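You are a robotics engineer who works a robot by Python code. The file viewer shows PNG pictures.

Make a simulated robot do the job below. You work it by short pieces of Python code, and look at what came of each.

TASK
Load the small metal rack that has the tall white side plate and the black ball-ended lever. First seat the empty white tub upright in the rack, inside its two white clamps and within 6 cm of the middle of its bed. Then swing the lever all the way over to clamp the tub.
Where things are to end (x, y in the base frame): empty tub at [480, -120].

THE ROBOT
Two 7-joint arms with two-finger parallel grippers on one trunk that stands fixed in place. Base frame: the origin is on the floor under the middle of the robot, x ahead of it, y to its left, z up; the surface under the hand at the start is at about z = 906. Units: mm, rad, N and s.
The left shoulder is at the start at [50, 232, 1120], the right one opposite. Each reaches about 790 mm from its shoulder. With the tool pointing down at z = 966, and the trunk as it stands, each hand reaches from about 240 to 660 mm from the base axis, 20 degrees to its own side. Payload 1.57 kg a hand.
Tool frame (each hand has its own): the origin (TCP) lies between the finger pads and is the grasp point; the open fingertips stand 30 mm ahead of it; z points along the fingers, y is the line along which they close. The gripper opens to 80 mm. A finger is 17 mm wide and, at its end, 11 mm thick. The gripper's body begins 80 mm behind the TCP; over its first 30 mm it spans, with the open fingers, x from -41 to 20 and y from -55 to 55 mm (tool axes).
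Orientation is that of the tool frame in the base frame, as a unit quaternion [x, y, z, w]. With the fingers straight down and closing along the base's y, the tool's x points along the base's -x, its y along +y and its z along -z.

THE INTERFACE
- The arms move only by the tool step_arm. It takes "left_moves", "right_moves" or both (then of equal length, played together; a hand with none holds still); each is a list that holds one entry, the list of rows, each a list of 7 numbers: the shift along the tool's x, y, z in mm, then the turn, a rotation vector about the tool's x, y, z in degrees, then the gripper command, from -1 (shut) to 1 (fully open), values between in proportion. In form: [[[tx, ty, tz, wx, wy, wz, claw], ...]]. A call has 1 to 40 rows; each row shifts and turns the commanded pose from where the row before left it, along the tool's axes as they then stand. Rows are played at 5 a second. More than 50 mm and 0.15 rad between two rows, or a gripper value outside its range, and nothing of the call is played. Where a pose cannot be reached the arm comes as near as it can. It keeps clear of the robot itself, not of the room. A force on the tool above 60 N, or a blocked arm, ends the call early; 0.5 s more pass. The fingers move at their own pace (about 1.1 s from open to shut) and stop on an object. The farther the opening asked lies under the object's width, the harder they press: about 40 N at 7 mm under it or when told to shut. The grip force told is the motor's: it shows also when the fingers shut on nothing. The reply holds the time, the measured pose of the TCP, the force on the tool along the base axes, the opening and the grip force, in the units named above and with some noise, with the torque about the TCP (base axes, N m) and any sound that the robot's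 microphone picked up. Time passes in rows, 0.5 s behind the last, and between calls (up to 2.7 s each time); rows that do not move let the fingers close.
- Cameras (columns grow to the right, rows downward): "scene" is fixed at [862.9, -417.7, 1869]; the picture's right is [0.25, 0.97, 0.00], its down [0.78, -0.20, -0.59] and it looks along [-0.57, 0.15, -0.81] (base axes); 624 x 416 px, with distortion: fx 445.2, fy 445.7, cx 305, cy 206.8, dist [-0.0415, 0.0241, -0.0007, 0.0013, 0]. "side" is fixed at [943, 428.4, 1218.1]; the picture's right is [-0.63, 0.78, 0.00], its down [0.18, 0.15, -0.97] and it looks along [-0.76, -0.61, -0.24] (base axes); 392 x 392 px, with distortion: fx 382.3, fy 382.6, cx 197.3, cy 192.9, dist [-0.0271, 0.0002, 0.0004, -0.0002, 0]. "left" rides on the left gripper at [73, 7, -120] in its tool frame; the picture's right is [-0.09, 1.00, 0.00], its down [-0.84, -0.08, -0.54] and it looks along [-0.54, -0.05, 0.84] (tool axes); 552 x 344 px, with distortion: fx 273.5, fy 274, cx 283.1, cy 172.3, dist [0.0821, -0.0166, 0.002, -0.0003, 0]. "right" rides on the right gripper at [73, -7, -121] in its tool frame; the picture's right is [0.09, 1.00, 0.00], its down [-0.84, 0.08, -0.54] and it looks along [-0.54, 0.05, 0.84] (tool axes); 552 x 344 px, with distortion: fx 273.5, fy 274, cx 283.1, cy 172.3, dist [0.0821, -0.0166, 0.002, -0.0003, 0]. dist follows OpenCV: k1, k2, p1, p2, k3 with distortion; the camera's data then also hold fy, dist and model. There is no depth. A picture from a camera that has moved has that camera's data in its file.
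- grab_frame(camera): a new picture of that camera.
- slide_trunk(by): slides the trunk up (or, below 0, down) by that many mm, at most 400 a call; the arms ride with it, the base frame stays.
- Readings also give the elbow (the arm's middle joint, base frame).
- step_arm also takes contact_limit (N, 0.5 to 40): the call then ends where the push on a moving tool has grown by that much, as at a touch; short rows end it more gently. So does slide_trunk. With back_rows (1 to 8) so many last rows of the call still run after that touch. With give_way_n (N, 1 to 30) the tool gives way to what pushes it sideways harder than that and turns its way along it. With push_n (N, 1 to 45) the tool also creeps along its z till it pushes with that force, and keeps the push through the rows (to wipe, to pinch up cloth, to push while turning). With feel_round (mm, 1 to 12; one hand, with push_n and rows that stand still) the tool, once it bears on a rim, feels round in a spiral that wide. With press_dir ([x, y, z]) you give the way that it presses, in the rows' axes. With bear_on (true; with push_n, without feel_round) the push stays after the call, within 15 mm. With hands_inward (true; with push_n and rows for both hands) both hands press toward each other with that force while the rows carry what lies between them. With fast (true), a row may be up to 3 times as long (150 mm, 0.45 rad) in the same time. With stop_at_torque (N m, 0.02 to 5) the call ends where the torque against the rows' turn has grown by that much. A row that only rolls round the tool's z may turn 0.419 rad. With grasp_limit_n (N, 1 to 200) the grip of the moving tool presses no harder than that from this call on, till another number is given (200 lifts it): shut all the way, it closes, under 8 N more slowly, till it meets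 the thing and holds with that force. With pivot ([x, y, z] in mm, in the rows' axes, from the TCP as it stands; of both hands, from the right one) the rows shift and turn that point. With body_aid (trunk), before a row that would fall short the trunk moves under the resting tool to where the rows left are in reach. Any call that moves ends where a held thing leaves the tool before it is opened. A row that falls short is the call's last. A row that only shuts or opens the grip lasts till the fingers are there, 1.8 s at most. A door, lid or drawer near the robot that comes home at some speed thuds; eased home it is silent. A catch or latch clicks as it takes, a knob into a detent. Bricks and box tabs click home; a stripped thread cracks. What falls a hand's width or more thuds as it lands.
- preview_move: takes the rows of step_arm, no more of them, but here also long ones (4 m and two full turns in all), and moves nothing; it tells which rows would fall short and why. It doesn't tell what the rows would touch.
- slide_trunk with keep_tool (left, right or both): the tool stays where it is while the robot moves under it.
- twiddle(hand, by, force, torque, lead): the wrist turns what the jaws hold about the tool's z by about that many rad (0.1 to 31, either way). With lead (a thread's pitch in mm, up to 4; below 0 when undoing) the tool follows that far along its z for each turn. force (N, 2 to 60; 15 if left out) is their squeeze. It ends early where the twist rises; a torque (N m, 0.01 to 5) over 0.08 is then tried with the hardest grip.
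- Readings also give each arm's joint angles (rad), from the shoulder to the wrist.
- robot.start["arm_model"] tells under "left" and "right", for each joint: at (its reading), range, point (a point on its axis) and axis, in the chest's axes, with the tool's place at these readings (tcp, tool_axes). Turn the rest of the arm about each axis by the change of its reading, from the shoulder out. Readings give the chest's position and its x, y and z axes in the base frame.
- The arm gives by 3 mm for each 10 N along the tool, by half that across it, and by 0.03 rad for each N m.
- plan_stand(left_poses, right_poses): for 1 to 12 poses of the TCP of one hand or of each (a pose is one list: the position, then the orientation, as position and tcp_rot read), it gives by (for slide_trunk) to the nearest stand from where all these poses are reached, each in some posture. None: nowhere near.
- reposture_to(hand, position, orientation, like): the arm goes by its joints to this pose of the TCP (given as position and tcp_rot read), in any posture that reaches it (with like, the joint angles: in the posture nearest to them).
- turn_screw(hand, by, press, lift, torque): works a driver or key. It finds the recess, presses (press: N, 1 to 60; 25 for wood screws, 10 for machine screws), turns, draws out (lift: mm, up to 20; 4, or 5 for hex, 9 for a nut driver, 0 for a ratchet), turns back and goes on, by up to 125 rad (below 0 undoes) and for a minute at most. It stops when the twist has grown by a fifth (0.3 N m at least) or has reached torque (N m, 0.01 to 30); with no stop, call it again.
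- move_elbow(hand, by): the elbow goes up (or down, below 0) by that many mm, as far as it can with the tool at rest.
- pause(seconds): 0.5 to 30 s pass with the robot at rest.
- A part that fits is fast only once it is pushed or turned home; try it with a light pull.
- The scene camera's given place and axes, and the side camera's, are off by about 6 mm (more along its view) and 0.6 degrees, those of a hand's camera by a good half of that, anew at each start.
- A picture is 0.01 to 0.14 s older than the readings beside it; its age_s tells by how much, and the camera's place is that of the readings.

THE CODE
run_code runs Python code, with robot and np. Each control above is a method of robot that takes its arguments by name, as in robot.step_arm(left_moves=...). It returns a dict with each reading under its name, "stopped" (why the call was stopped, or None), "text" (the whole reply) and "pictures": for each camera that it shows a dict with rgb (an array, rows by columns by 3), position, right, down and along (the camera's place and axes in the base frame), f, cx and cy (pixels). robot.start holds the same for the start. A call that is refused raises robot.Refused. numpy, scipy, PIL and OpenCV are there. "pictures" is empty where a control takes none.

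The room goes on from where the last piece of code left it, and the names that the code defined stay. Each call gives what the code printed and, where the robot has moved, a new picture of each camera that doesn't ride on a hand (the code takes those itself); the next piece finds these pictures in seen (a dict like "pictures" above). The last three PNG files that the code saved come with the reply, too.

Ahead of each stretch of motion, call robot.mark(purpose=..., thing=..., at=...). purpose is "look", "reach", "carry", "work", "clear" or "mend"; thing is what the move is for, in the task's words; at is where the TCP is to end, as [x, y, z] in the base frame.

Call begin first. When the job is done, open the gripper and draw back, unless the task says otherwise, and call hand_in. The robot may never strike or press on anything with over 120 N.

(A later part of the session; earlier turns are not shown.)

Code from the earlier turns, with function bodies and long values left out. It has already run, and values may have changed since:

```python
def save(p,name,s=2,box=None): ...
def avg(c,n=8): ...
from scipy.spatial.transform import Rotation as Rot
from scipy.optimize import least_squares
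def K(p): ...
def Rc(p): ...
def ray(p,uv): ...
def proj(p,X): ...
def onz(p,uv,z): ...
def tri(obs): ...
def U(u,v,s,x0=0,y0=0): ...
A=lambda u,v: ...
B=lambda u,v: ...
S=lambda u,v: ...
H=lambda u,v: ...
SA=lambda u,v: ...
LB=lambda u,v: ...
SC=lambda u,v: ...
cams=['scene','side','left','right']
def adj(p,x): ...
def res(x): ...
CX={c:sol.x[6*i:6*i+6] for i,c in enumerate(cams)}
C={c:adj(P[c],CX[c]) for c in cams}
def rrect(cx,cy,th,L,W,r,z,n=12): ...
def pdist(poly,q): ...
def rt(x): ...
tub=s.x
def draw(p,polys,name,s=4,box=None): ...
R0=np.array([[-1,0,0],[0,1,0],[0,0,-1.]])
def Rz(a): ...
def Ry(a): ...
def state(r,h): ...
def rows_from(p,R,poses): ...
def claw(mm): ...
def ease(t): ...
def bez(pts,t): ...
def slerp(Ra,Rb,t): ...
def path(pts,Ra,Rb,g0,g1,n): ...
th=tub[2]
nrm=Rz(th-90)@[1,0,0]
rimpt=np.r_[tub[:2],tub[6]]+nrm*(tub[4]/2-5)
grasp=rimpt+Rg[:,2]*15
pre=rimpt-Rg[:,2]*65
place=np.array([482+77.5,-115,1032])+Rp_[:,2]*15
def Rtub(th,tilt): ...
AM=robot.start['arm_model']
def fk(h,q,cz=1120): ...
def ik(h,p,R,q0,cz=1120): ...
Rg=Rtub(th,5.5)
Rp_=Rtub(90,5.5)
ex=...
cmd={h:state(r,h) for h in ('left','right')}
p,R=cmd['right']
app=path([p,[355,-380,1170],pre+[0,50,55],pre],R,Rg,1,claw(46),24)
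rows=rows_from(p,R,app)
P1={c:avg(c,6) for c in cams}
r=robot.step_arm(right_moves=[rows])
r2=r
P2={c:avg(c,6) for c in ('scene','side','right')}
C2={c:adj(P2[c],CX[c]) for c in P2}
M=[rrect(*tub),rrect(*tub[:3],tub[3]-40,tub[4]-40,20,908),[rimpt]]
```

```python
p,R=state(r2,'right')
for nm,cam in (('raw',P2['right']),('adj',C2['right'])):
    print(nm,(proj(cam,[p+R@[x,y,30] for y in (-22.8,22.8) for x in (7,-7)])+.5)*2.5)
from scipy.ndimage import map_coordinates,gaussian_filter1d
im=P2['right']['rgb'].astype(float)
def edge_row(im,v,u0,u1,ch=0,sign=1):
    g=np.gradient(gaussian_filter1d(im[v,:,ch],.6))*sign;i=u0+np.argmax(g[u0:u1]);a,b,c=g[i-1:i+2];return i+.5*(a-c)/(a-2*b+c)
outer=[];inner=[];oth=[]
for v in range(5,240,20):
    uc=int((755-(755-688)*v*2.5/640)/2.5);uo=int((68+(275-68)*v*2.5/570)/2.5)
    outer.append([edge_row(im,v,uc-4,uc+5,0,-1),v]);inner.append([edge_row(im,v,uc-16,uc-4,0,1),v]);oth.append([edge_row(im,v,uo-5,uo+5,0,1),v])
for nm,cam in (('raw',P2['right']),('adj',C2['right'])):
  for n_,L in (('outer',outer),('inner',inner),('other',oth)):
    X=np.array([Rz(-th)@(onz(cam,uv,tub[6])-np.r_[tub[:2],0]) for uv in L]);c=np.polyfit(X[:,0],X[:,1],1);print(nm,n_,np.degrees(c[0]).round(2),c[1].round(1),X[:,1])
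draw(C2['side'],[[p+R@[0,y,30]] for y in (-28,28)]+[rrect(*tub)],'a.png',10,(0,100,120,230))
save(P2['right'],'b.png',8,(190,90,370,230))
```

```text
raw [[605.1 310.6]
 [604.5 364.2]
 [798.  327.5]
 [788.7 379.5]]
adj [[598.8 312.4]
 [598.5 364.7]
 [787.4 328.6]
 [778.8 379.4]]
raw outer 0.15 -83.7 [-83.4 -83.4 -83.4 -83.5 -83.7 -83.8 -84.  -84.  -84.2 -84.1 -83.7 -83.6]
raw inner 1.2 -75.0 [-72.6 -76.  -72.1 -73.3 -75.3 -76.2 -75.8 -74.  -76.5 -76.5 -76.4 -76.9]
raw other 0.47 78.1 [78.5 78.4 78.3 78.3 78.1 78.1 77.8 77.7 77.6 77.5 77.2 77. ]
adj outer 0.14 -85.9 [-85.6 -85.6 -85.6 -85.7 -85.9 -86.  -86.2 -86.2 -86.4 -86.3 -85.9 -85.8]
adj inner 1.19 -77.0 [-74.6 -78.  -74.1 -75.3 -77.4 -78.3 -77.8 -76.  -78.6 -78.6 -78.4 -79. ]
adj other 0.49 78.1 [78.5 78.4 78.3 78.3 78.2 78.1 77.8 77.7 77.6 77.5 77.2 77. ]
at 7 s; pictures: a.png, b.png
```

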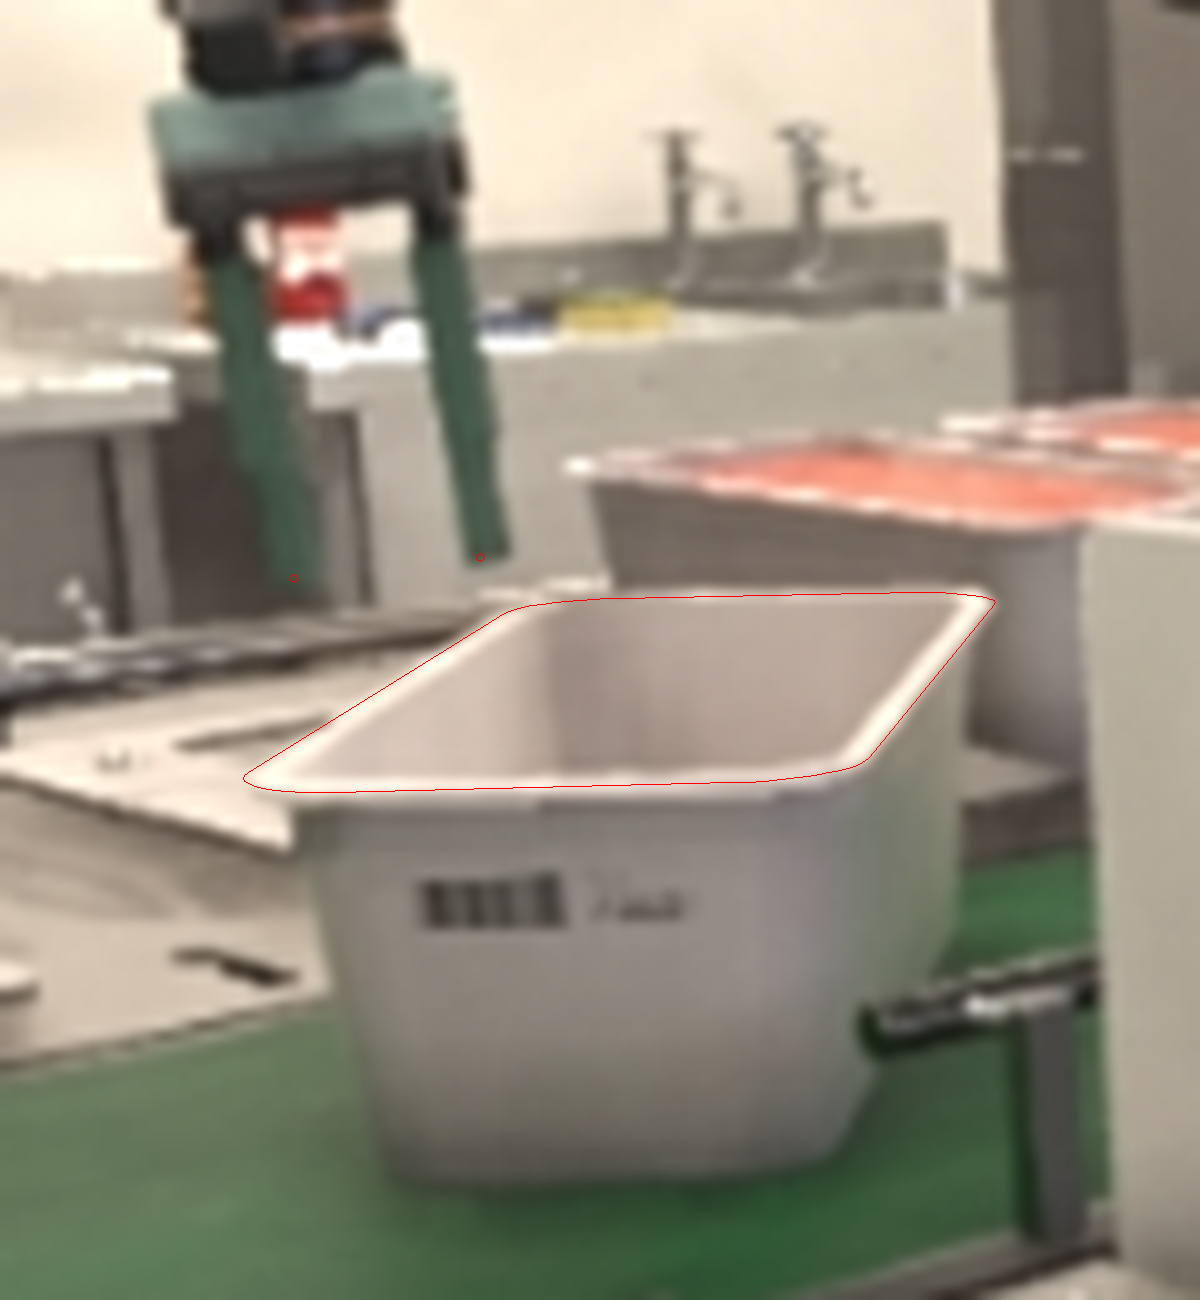

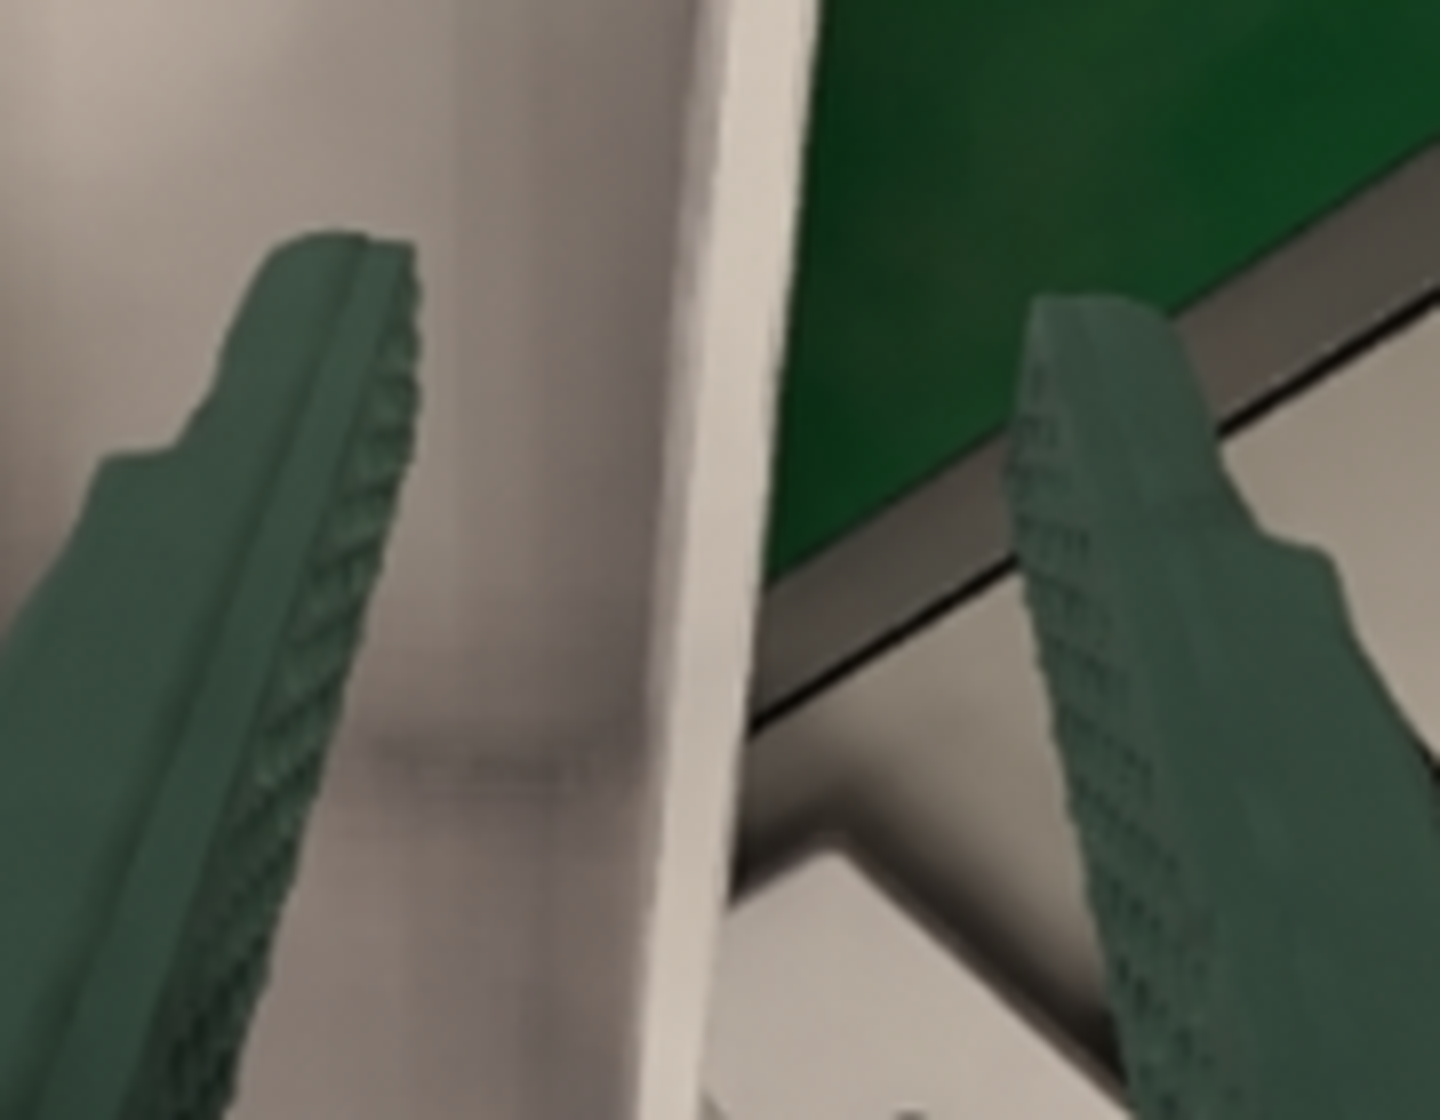

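```python
rimpt=np.r_[tub[:2],tub[6]]+nrm*80
grasp=rimpt+Rg[:,2]*22
def go(h,poses,**kw):
    rows=rows_from(*cmd[h],poses)
    r=robot.step_arm(**{h+'_moves':[rows]},**kw)
    cmd[h]=poses[-1][:2] if not r['stopped'] else state(r,h)
    print('stopped',r['stopped']);print('\n'.join(l for l in r['text'].split('\n') if not l.startswith('left_' if h=='right' else 'right_')))
    print('aim',poses[-1][0]);return r
robot.mark(purpose='reach',thing='empty white tub',at=[float(v) for v in grasp])
ps=path([cmd['right'][0],grasp],Rg,Rg,claw(46),claw(34),7)+[(grasp,Rg,-1)]
r=go('right',ps);r3=r
P3={c:avg(c,6) for c in ('scene','side','right')};C3={c:adj(P3[c],CX[c]) for c in P3}
draw(P3['right'],M,'a.png',2.5);draw(C3['side'],M,'b.png',10,(0,110,120,230))
```

```text
stopped None
t: 9.3
right_position: [327.6, -674.7, 996.5]
right_tcp_rot: [0.92, 0.389, -0.018, -0.046]
right_contact_force: [0.2, 0.8, 0.3]
right_ft_torque: [0.18, 0.13, 0.05]
right_opening: 10.0
right_finger_force: 39.7
right_joint angles: [1.984, 1.401, -2.201, 0.862, -1.351, 1.543, -1.372]
right_elbow: [114.3, -520.1, 1236.6]
right joints allow a turn about the tool's z of: [4.363, -1.571]
trunk travel left (down, up): [-388.0, 54.0]
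chest position: [-0.6, 0.5, 1221.1]
chest axes: [[1.0, 0.0, 0.0001], [0.0, 1.0, 0.0], [-0.0001, 0.0, 1.0]]
aim [ 327.8 -674.8  996.8]
at 9 s; pictures: scene, side, a.png, b.png
```

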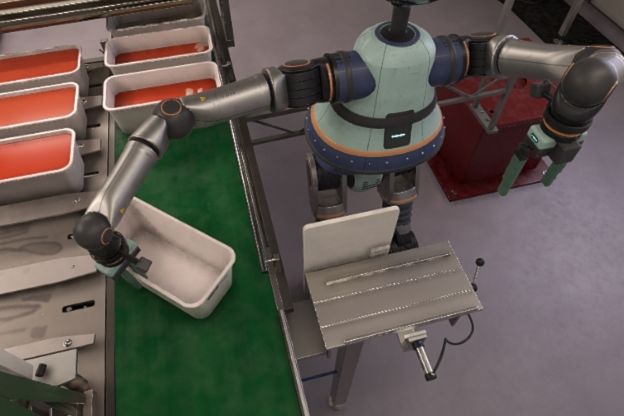

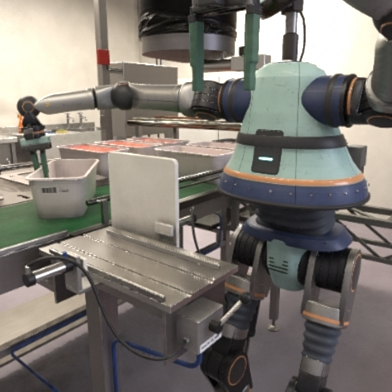

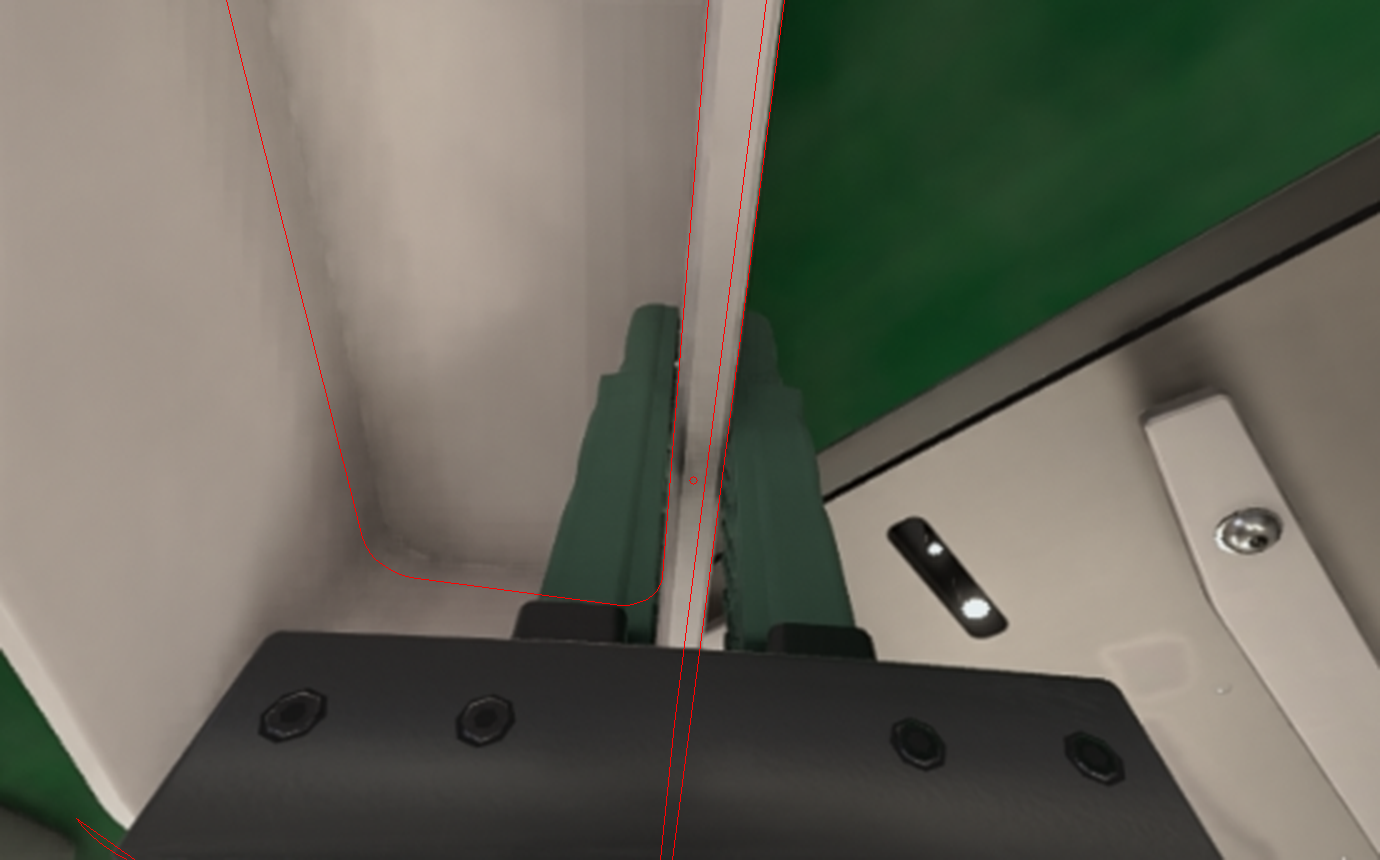

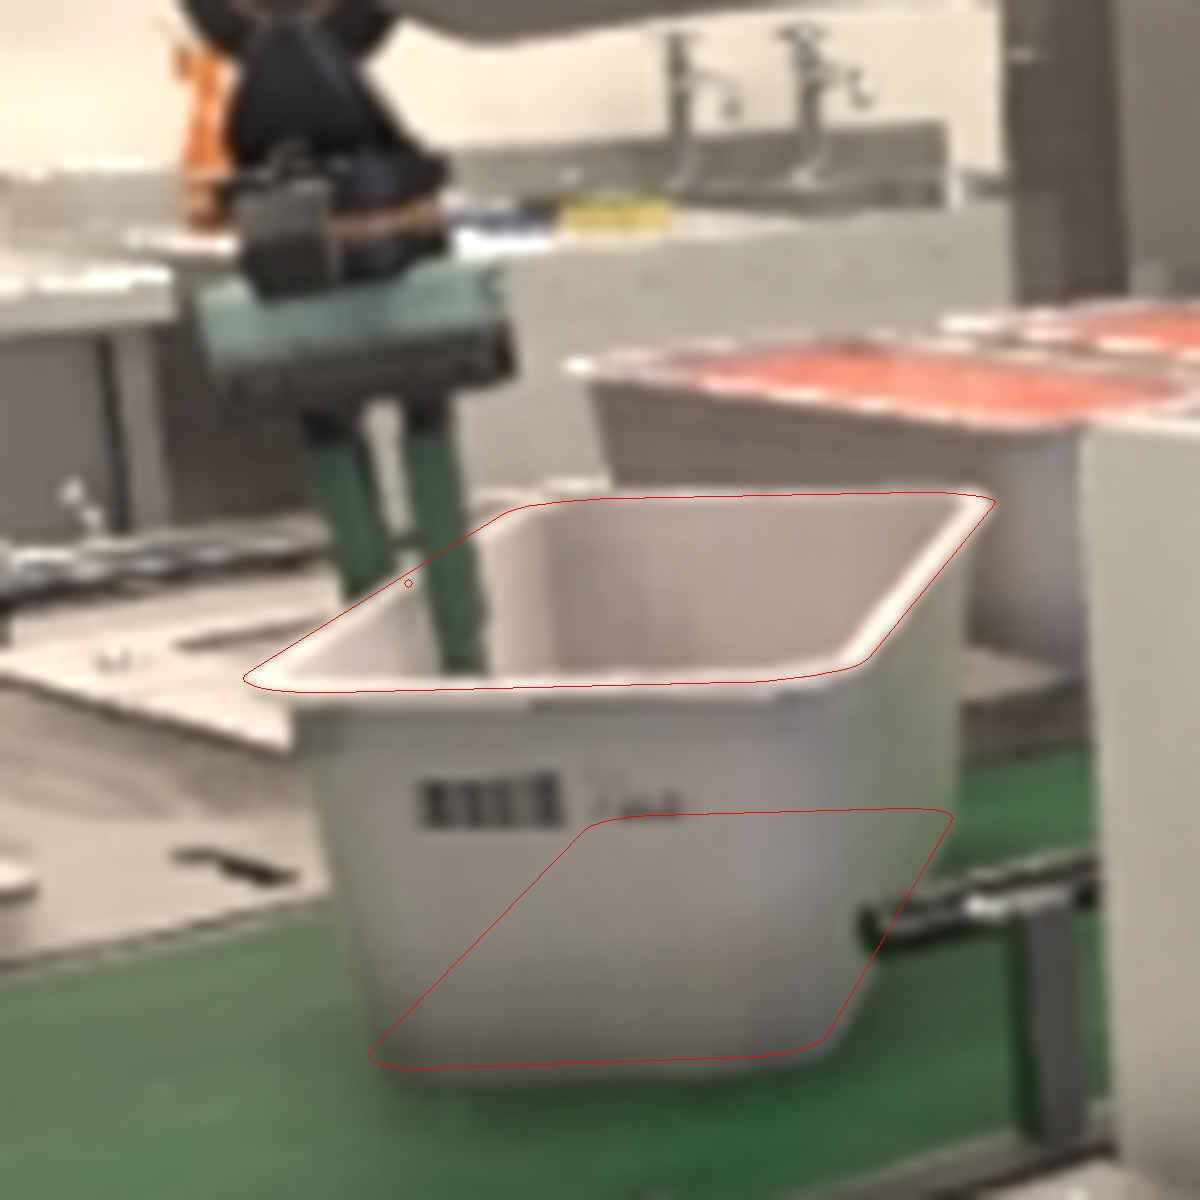

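```python
c0=np.r_[tub[:2],906]+nrm*3   # tub bottom centre
off=Rz(-(th-90))@(grasp-c0);print(off)
hov=np.array([484,-116,975.])
pts=[c0,c0+[0,0,130],c0+[40,20,110],[480,-520,990],[520,-380,1005],[492,-200,1005],hov+[0,-5,30],hov]
n=26
tp=path(pts,np.eye(3),np.eye(3),-1,-1,n)
ps=[]
for c,_,g in tp:
    u=np.clip((c[1]-c0[1])/(-170-c0[1]),0,1);a=th+(90-th)*(1-(1-u)**1.6)
    ps.append((c+Rz(a-90)@off,Rtub(a,5.5),-1))
    rim=rrect(c[0],c[1],a,350,165,30,0)[:,:2];bot=rrect(c[0],c[1],a,325,138,25,0)[:,:2]
    print(c,round(a,1),'plate',round(min(pdist(rim,np.array([369,y])) for y in (-300,-200,-86))),'guide',round(pdist(bot,np.array([368,-400]))),'reach',round(np.linalg.norm(ps[-1][0][:2]-[50,-232])))
rows=rows_from(*cmd['right'],ps);print(np.linalg.norm(np.array(rows)[:,:3],axis=1).max(),np.linalg.norm(np.array(rows)[:,3:6],axis=1).max())
print(robot.preview_move(right_moves=[rows])['text'])
```

```text
[74.9  0.  90.8]
[ 274.3 -622.4  908.8] 45.6 plate 155 guide 73 reach 523
[ 274.5 -622.3  917.1] 45.6 plate 155 guide 73 reach 523
[ 275.1 -622.   930.2] 45.6 plate 154 guide 72 reach 523
[ 277.3 -620.9  947.7] 45.8 plate 153 guide 70 reach 523
[ 283.6 -617.5  968.1] 46.3 plate 148 guide 65 reach 523
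[ 298.  -608.9  986.7] 47.7 plate 137 guide 53 reach 524
[ 319.6 -594.3  997.8] 49.9 plate 120 guide 36 reach 525
[ 343.6 -575.3 1002.9] 52.7 plate 100 guide 21 reach 525
[ 368.  -552.6 1004.8] 56.0 plate 79 guide 16 reach 525
[ 391.6 -526.5 1005.1] 59.6 plate 60 guide 15 reach 525
[ 413.5 -497.3 1004.7] 63.5 plate 46 guide 15 reach 524
[ 433.2 -465.5 1004.1] 67.5 plate 40 guide 16 reach 523
[ 449.9 -431.6 1003.5] 71.5 plate 36 guide 19 reach 521
[ 463.6 -396.3 1003. ] 75.3 plate 33 guide 23 reach 519
[ 474.2 -360.4 1002.7] 78.9 plate 32 guide 28 reach 518
[ 481.7 -324.7 1002.3] 82.0 plate 33 guide 33 reach 516
[ 486.6 -289.9 1002. ] 84.7 plate 34 guide 39 reach 515
[ 489.3 -256.6 1001.4] 86.8 plate 35 guide 45 reach 515
[ 490.2 -225.5 1000.5] 88.4 plate 37 guide 59 reach 515
[ 489.9 -197.1  999.2] 89.5 plate 37 guide 76 reach 516
[ 488.7 -172.   997.1] 90.0 plate 37 guide 94 reach 517
[ 487.1 -150.5  994.2] 90.0 plate 36 guide 110 reach 518
[ 485.6 -133.5  990. ] 90.0 plate 34 guide 124 reach 520
[ 484.5 -121.8  984.1] 90.0 plate 33 guide 133 reach 521
[ 484.  -116.8  977.7] 90.0 plate 33 guide 138 reach 522
[ 484. -116.  975.] 90.0 plate 32 guide 138 reach 522
43.03152284177991 3.9997043138691843
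every row is in reach
at 9 s; pictures: scene, side
```

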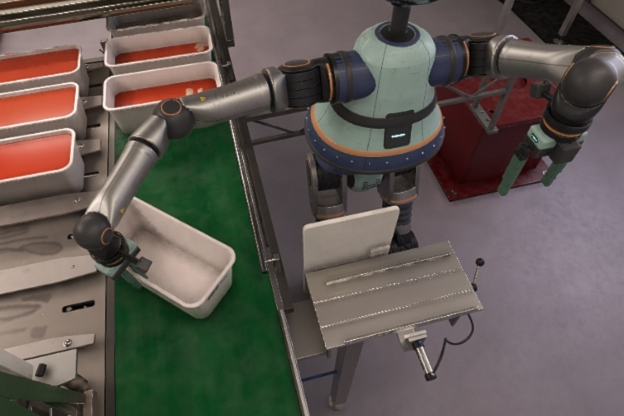

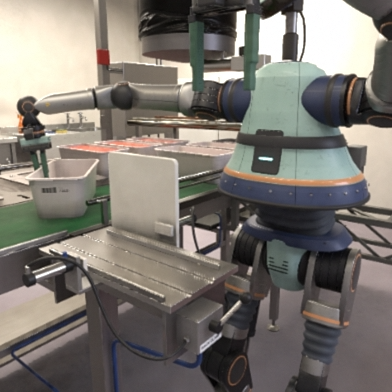

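```python
robot.mark(purpose='carry',thing='empty white tub',at=[557.,-116.,1008.])
r=go('right',ps);r4=r
P4={c:avg(c,6) for c in cams};C4={c:adj(P4[c],CX[c]) for c in P4}
def tubM(c,a=90): return [rrect(c[0],c[1],a,349,162,31,c[2]+113),rrect(c[0],c[1],a,312,126,20,c[2])]
M=tubM(hov)
draw(C4['left'],M,'a.png',4,(0,0,330,200));draw(C4['side'],M,'b.png',6,(10,130,260,340));draw(C4['scene'],M,'c.png',6,(280,190,510,400))
```

```text
stopped None
t: 14.9
right_position: [557.5, -116.2, 1066.1]
right_tcp_rot: [0.706, 0.707, -0.031, -0.033]
right_contact_force: [0.4, -0.6, -2.2]
right_ft_torque: [0.02, -0.14, 0.0]
right_opening: 9.7
right_finger_force: 40.2
right_joint angles: [1.792, 0.195, -1.852, 0.869, -1.197, 1.607, -0.934]
right_elbow: [337.0, -271.1, 1279.3]
right joints allow a turn about the tool's z of: [4.014, -2.094]
trunk travel left (down, up): [-388.0, 54.0]
chest position: [-0.2, -0.4, 1219.8]
chest axes: [[1.0, 0.0, -0.0001], [0.0, 1.0, 0.0], [0.0001, 0.0, 1.0]]
aim [ 558.9 -116.  1065.8]
at 15 s; pictures: scene, side, a.png, b.png, c.png
```

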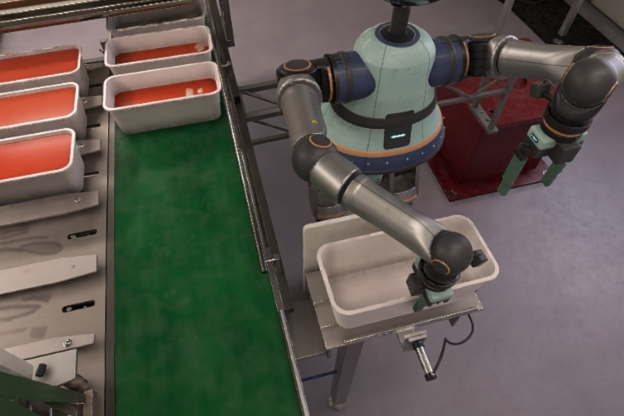

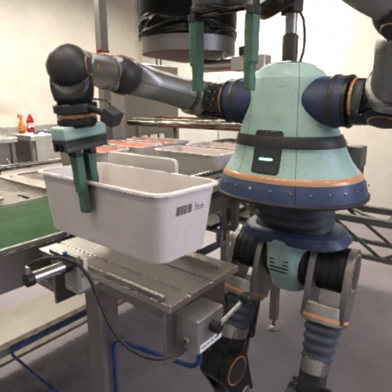

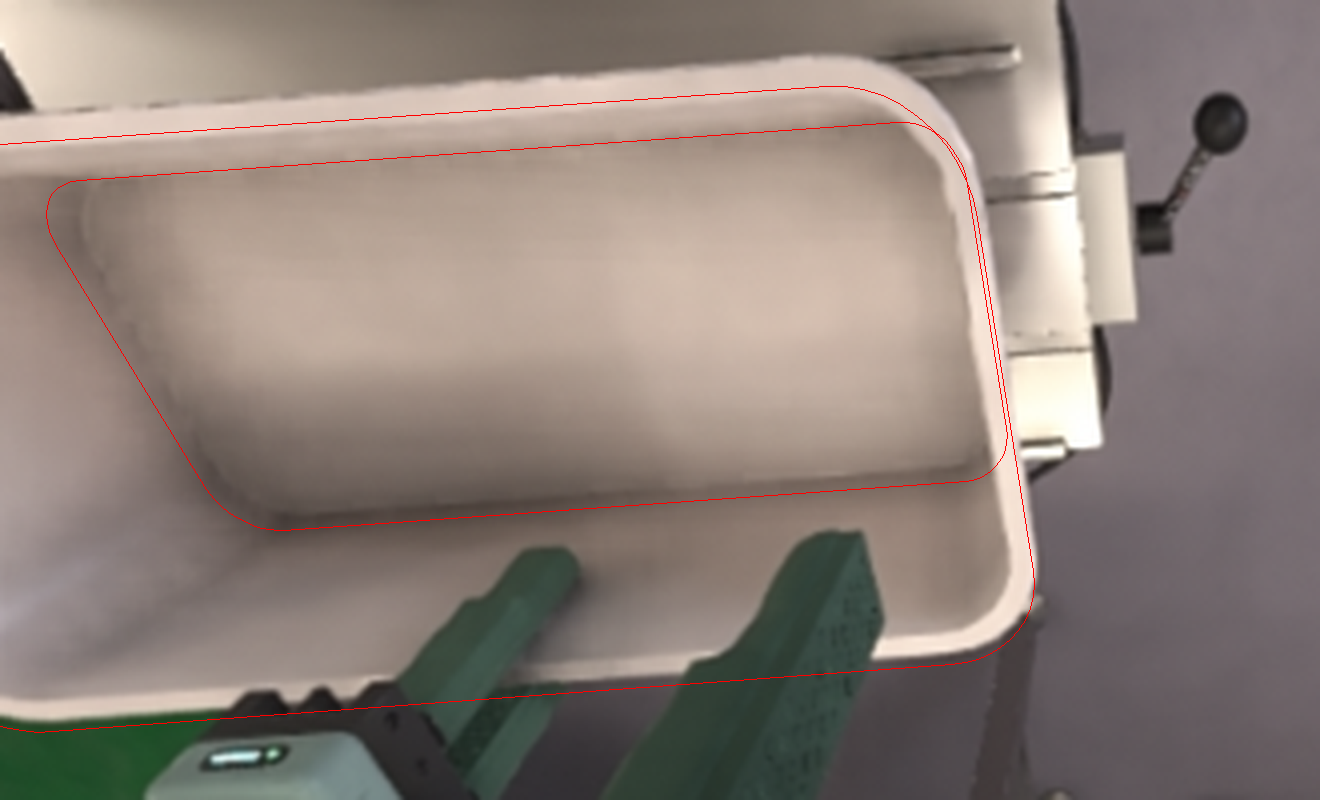

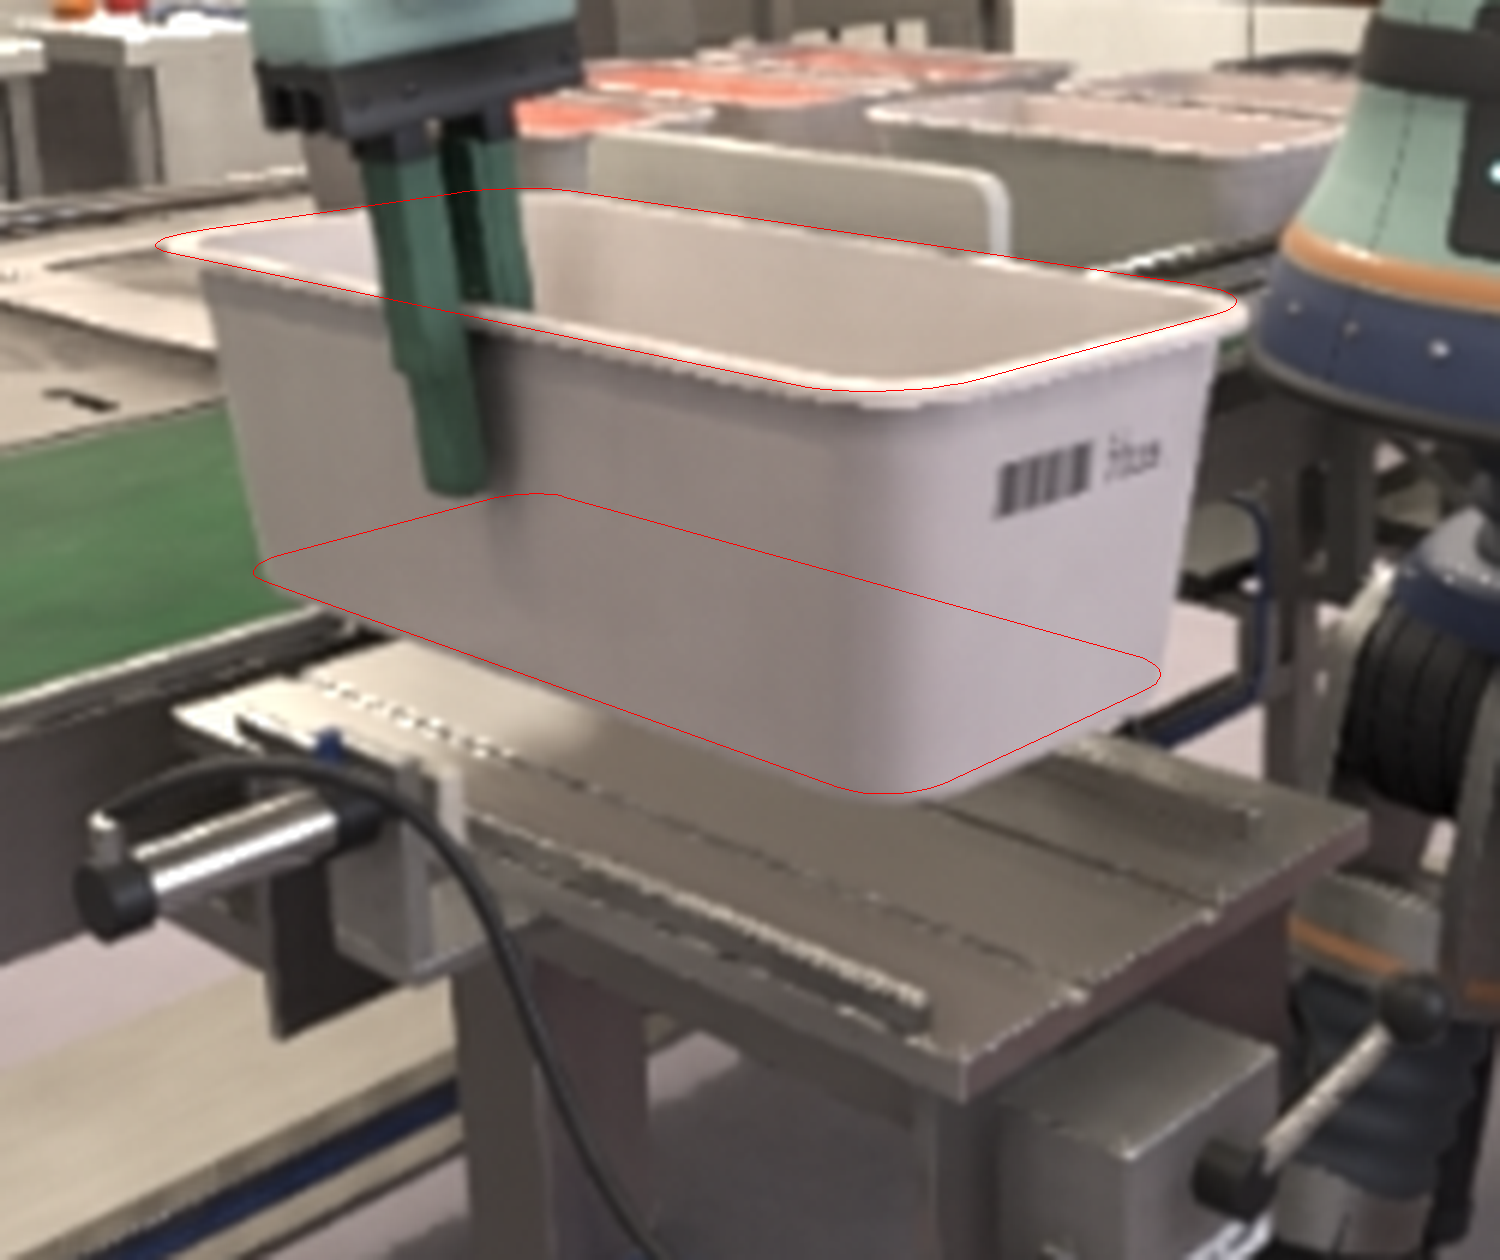

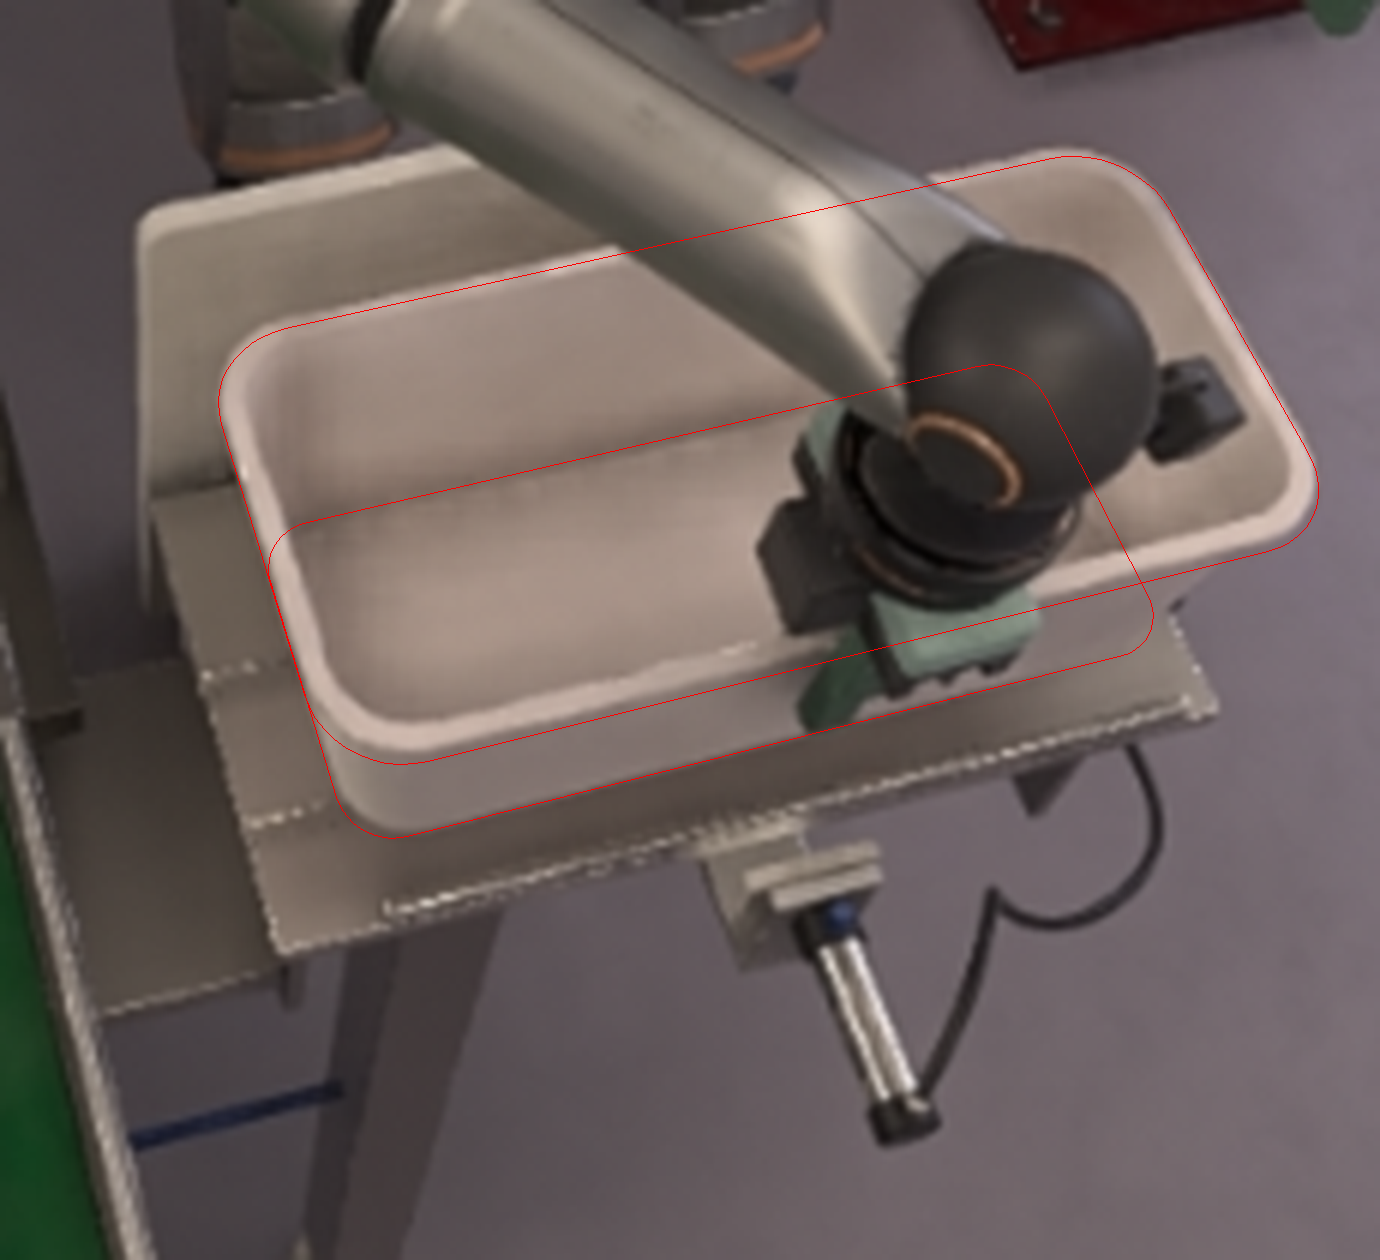

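```python
La=lambda u,v:U(u,v,4);Sb=lambda u,v:U(u,v,6,10,130)
obs_r={'left':[La(*p) for p in [(100,107),(400,86),(700,62),(820,54),(900,70),(965,145),(1000,310),(1030,520),(1030,610),(960,652),(640,674),(150,715),(40,720)]],
'scene':[A(*p) for p in [(290,320),(450,281),(600,247),(950,172),(1070,149),(1150,180),(1230,312),(1315,485),(1280,540),(1100,584),(700,685),(500,735),(405,754),(330,727),(270,577),(219,400)]],
'side':[Sb(*p) for p in [(163,245),(300,212),(540,188),(750,220),(950,253),(1150,284),(1246,310),(1100,348),(880,391),(700,360),(300,277)]]}
obs_b={'scene':[A(*p) for p in [(395,835),(550,796),(750,746),(950,698),(1110,658)]],
'side':[Sb(*p) for p in [(300,598),(500,672),(700,745),(885,801),(1000,772),(1120,716)]]}
def tubpose(x):
    Rr=Rot.from_euler('zyx',x[3:6],degrees=True).as_matrix()
    return [rrect(0,0,90,x[6],x[7],x[8],x[9])@Rr.T+x[:3],rrect(0,0,90,x[6]-x[10],x[7]-x[10],x[11],0)@Rr.T+x[:3]]
def rf(x):
    Mr,Mb=tubpose(x);r=[]
    for Mx,ob in ((Mr,obs_r),(Mb,obs_b)):
        for c,L in ob.items():
            pl=proj(C4[c],Mx);r+=[pdist(pl,q) for q in L]
    return r
s=least_squares(rf,[482,-116,973,0,-1,0,349,163,31,113,37,20]);print(s.x.round(2).tolist(),np.abs(s.fun).max());tp4=s.x
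C1={c:adj(P1[c],CX[c]) for c in P1}
def box(x0,x1,y0,y1,z): return np.array([[x0,y0,z],[x1,y0,z],[x1,y1,z],[x0,y1,z]],float)
rails=[box(406,412,-258,58,929),box(550,556,-258,58,929)]
draw(C['left'],rails,'a.png',10,(170,0,300,150));draw(C['side'],rails,'b.png',14,(140,245,250,320));draw(C1['right'],rails,'c.png',4,(170,50,470,250))
```

```text
[480.78, -115.01, 971.53, 0.08, -0.71, -0.07, 349.41, 164.48, 30.06, 115.07, 35.13, 23.38] 1.0264034055530693
at 15 s; pictures: a.png, b.png, c.png
```

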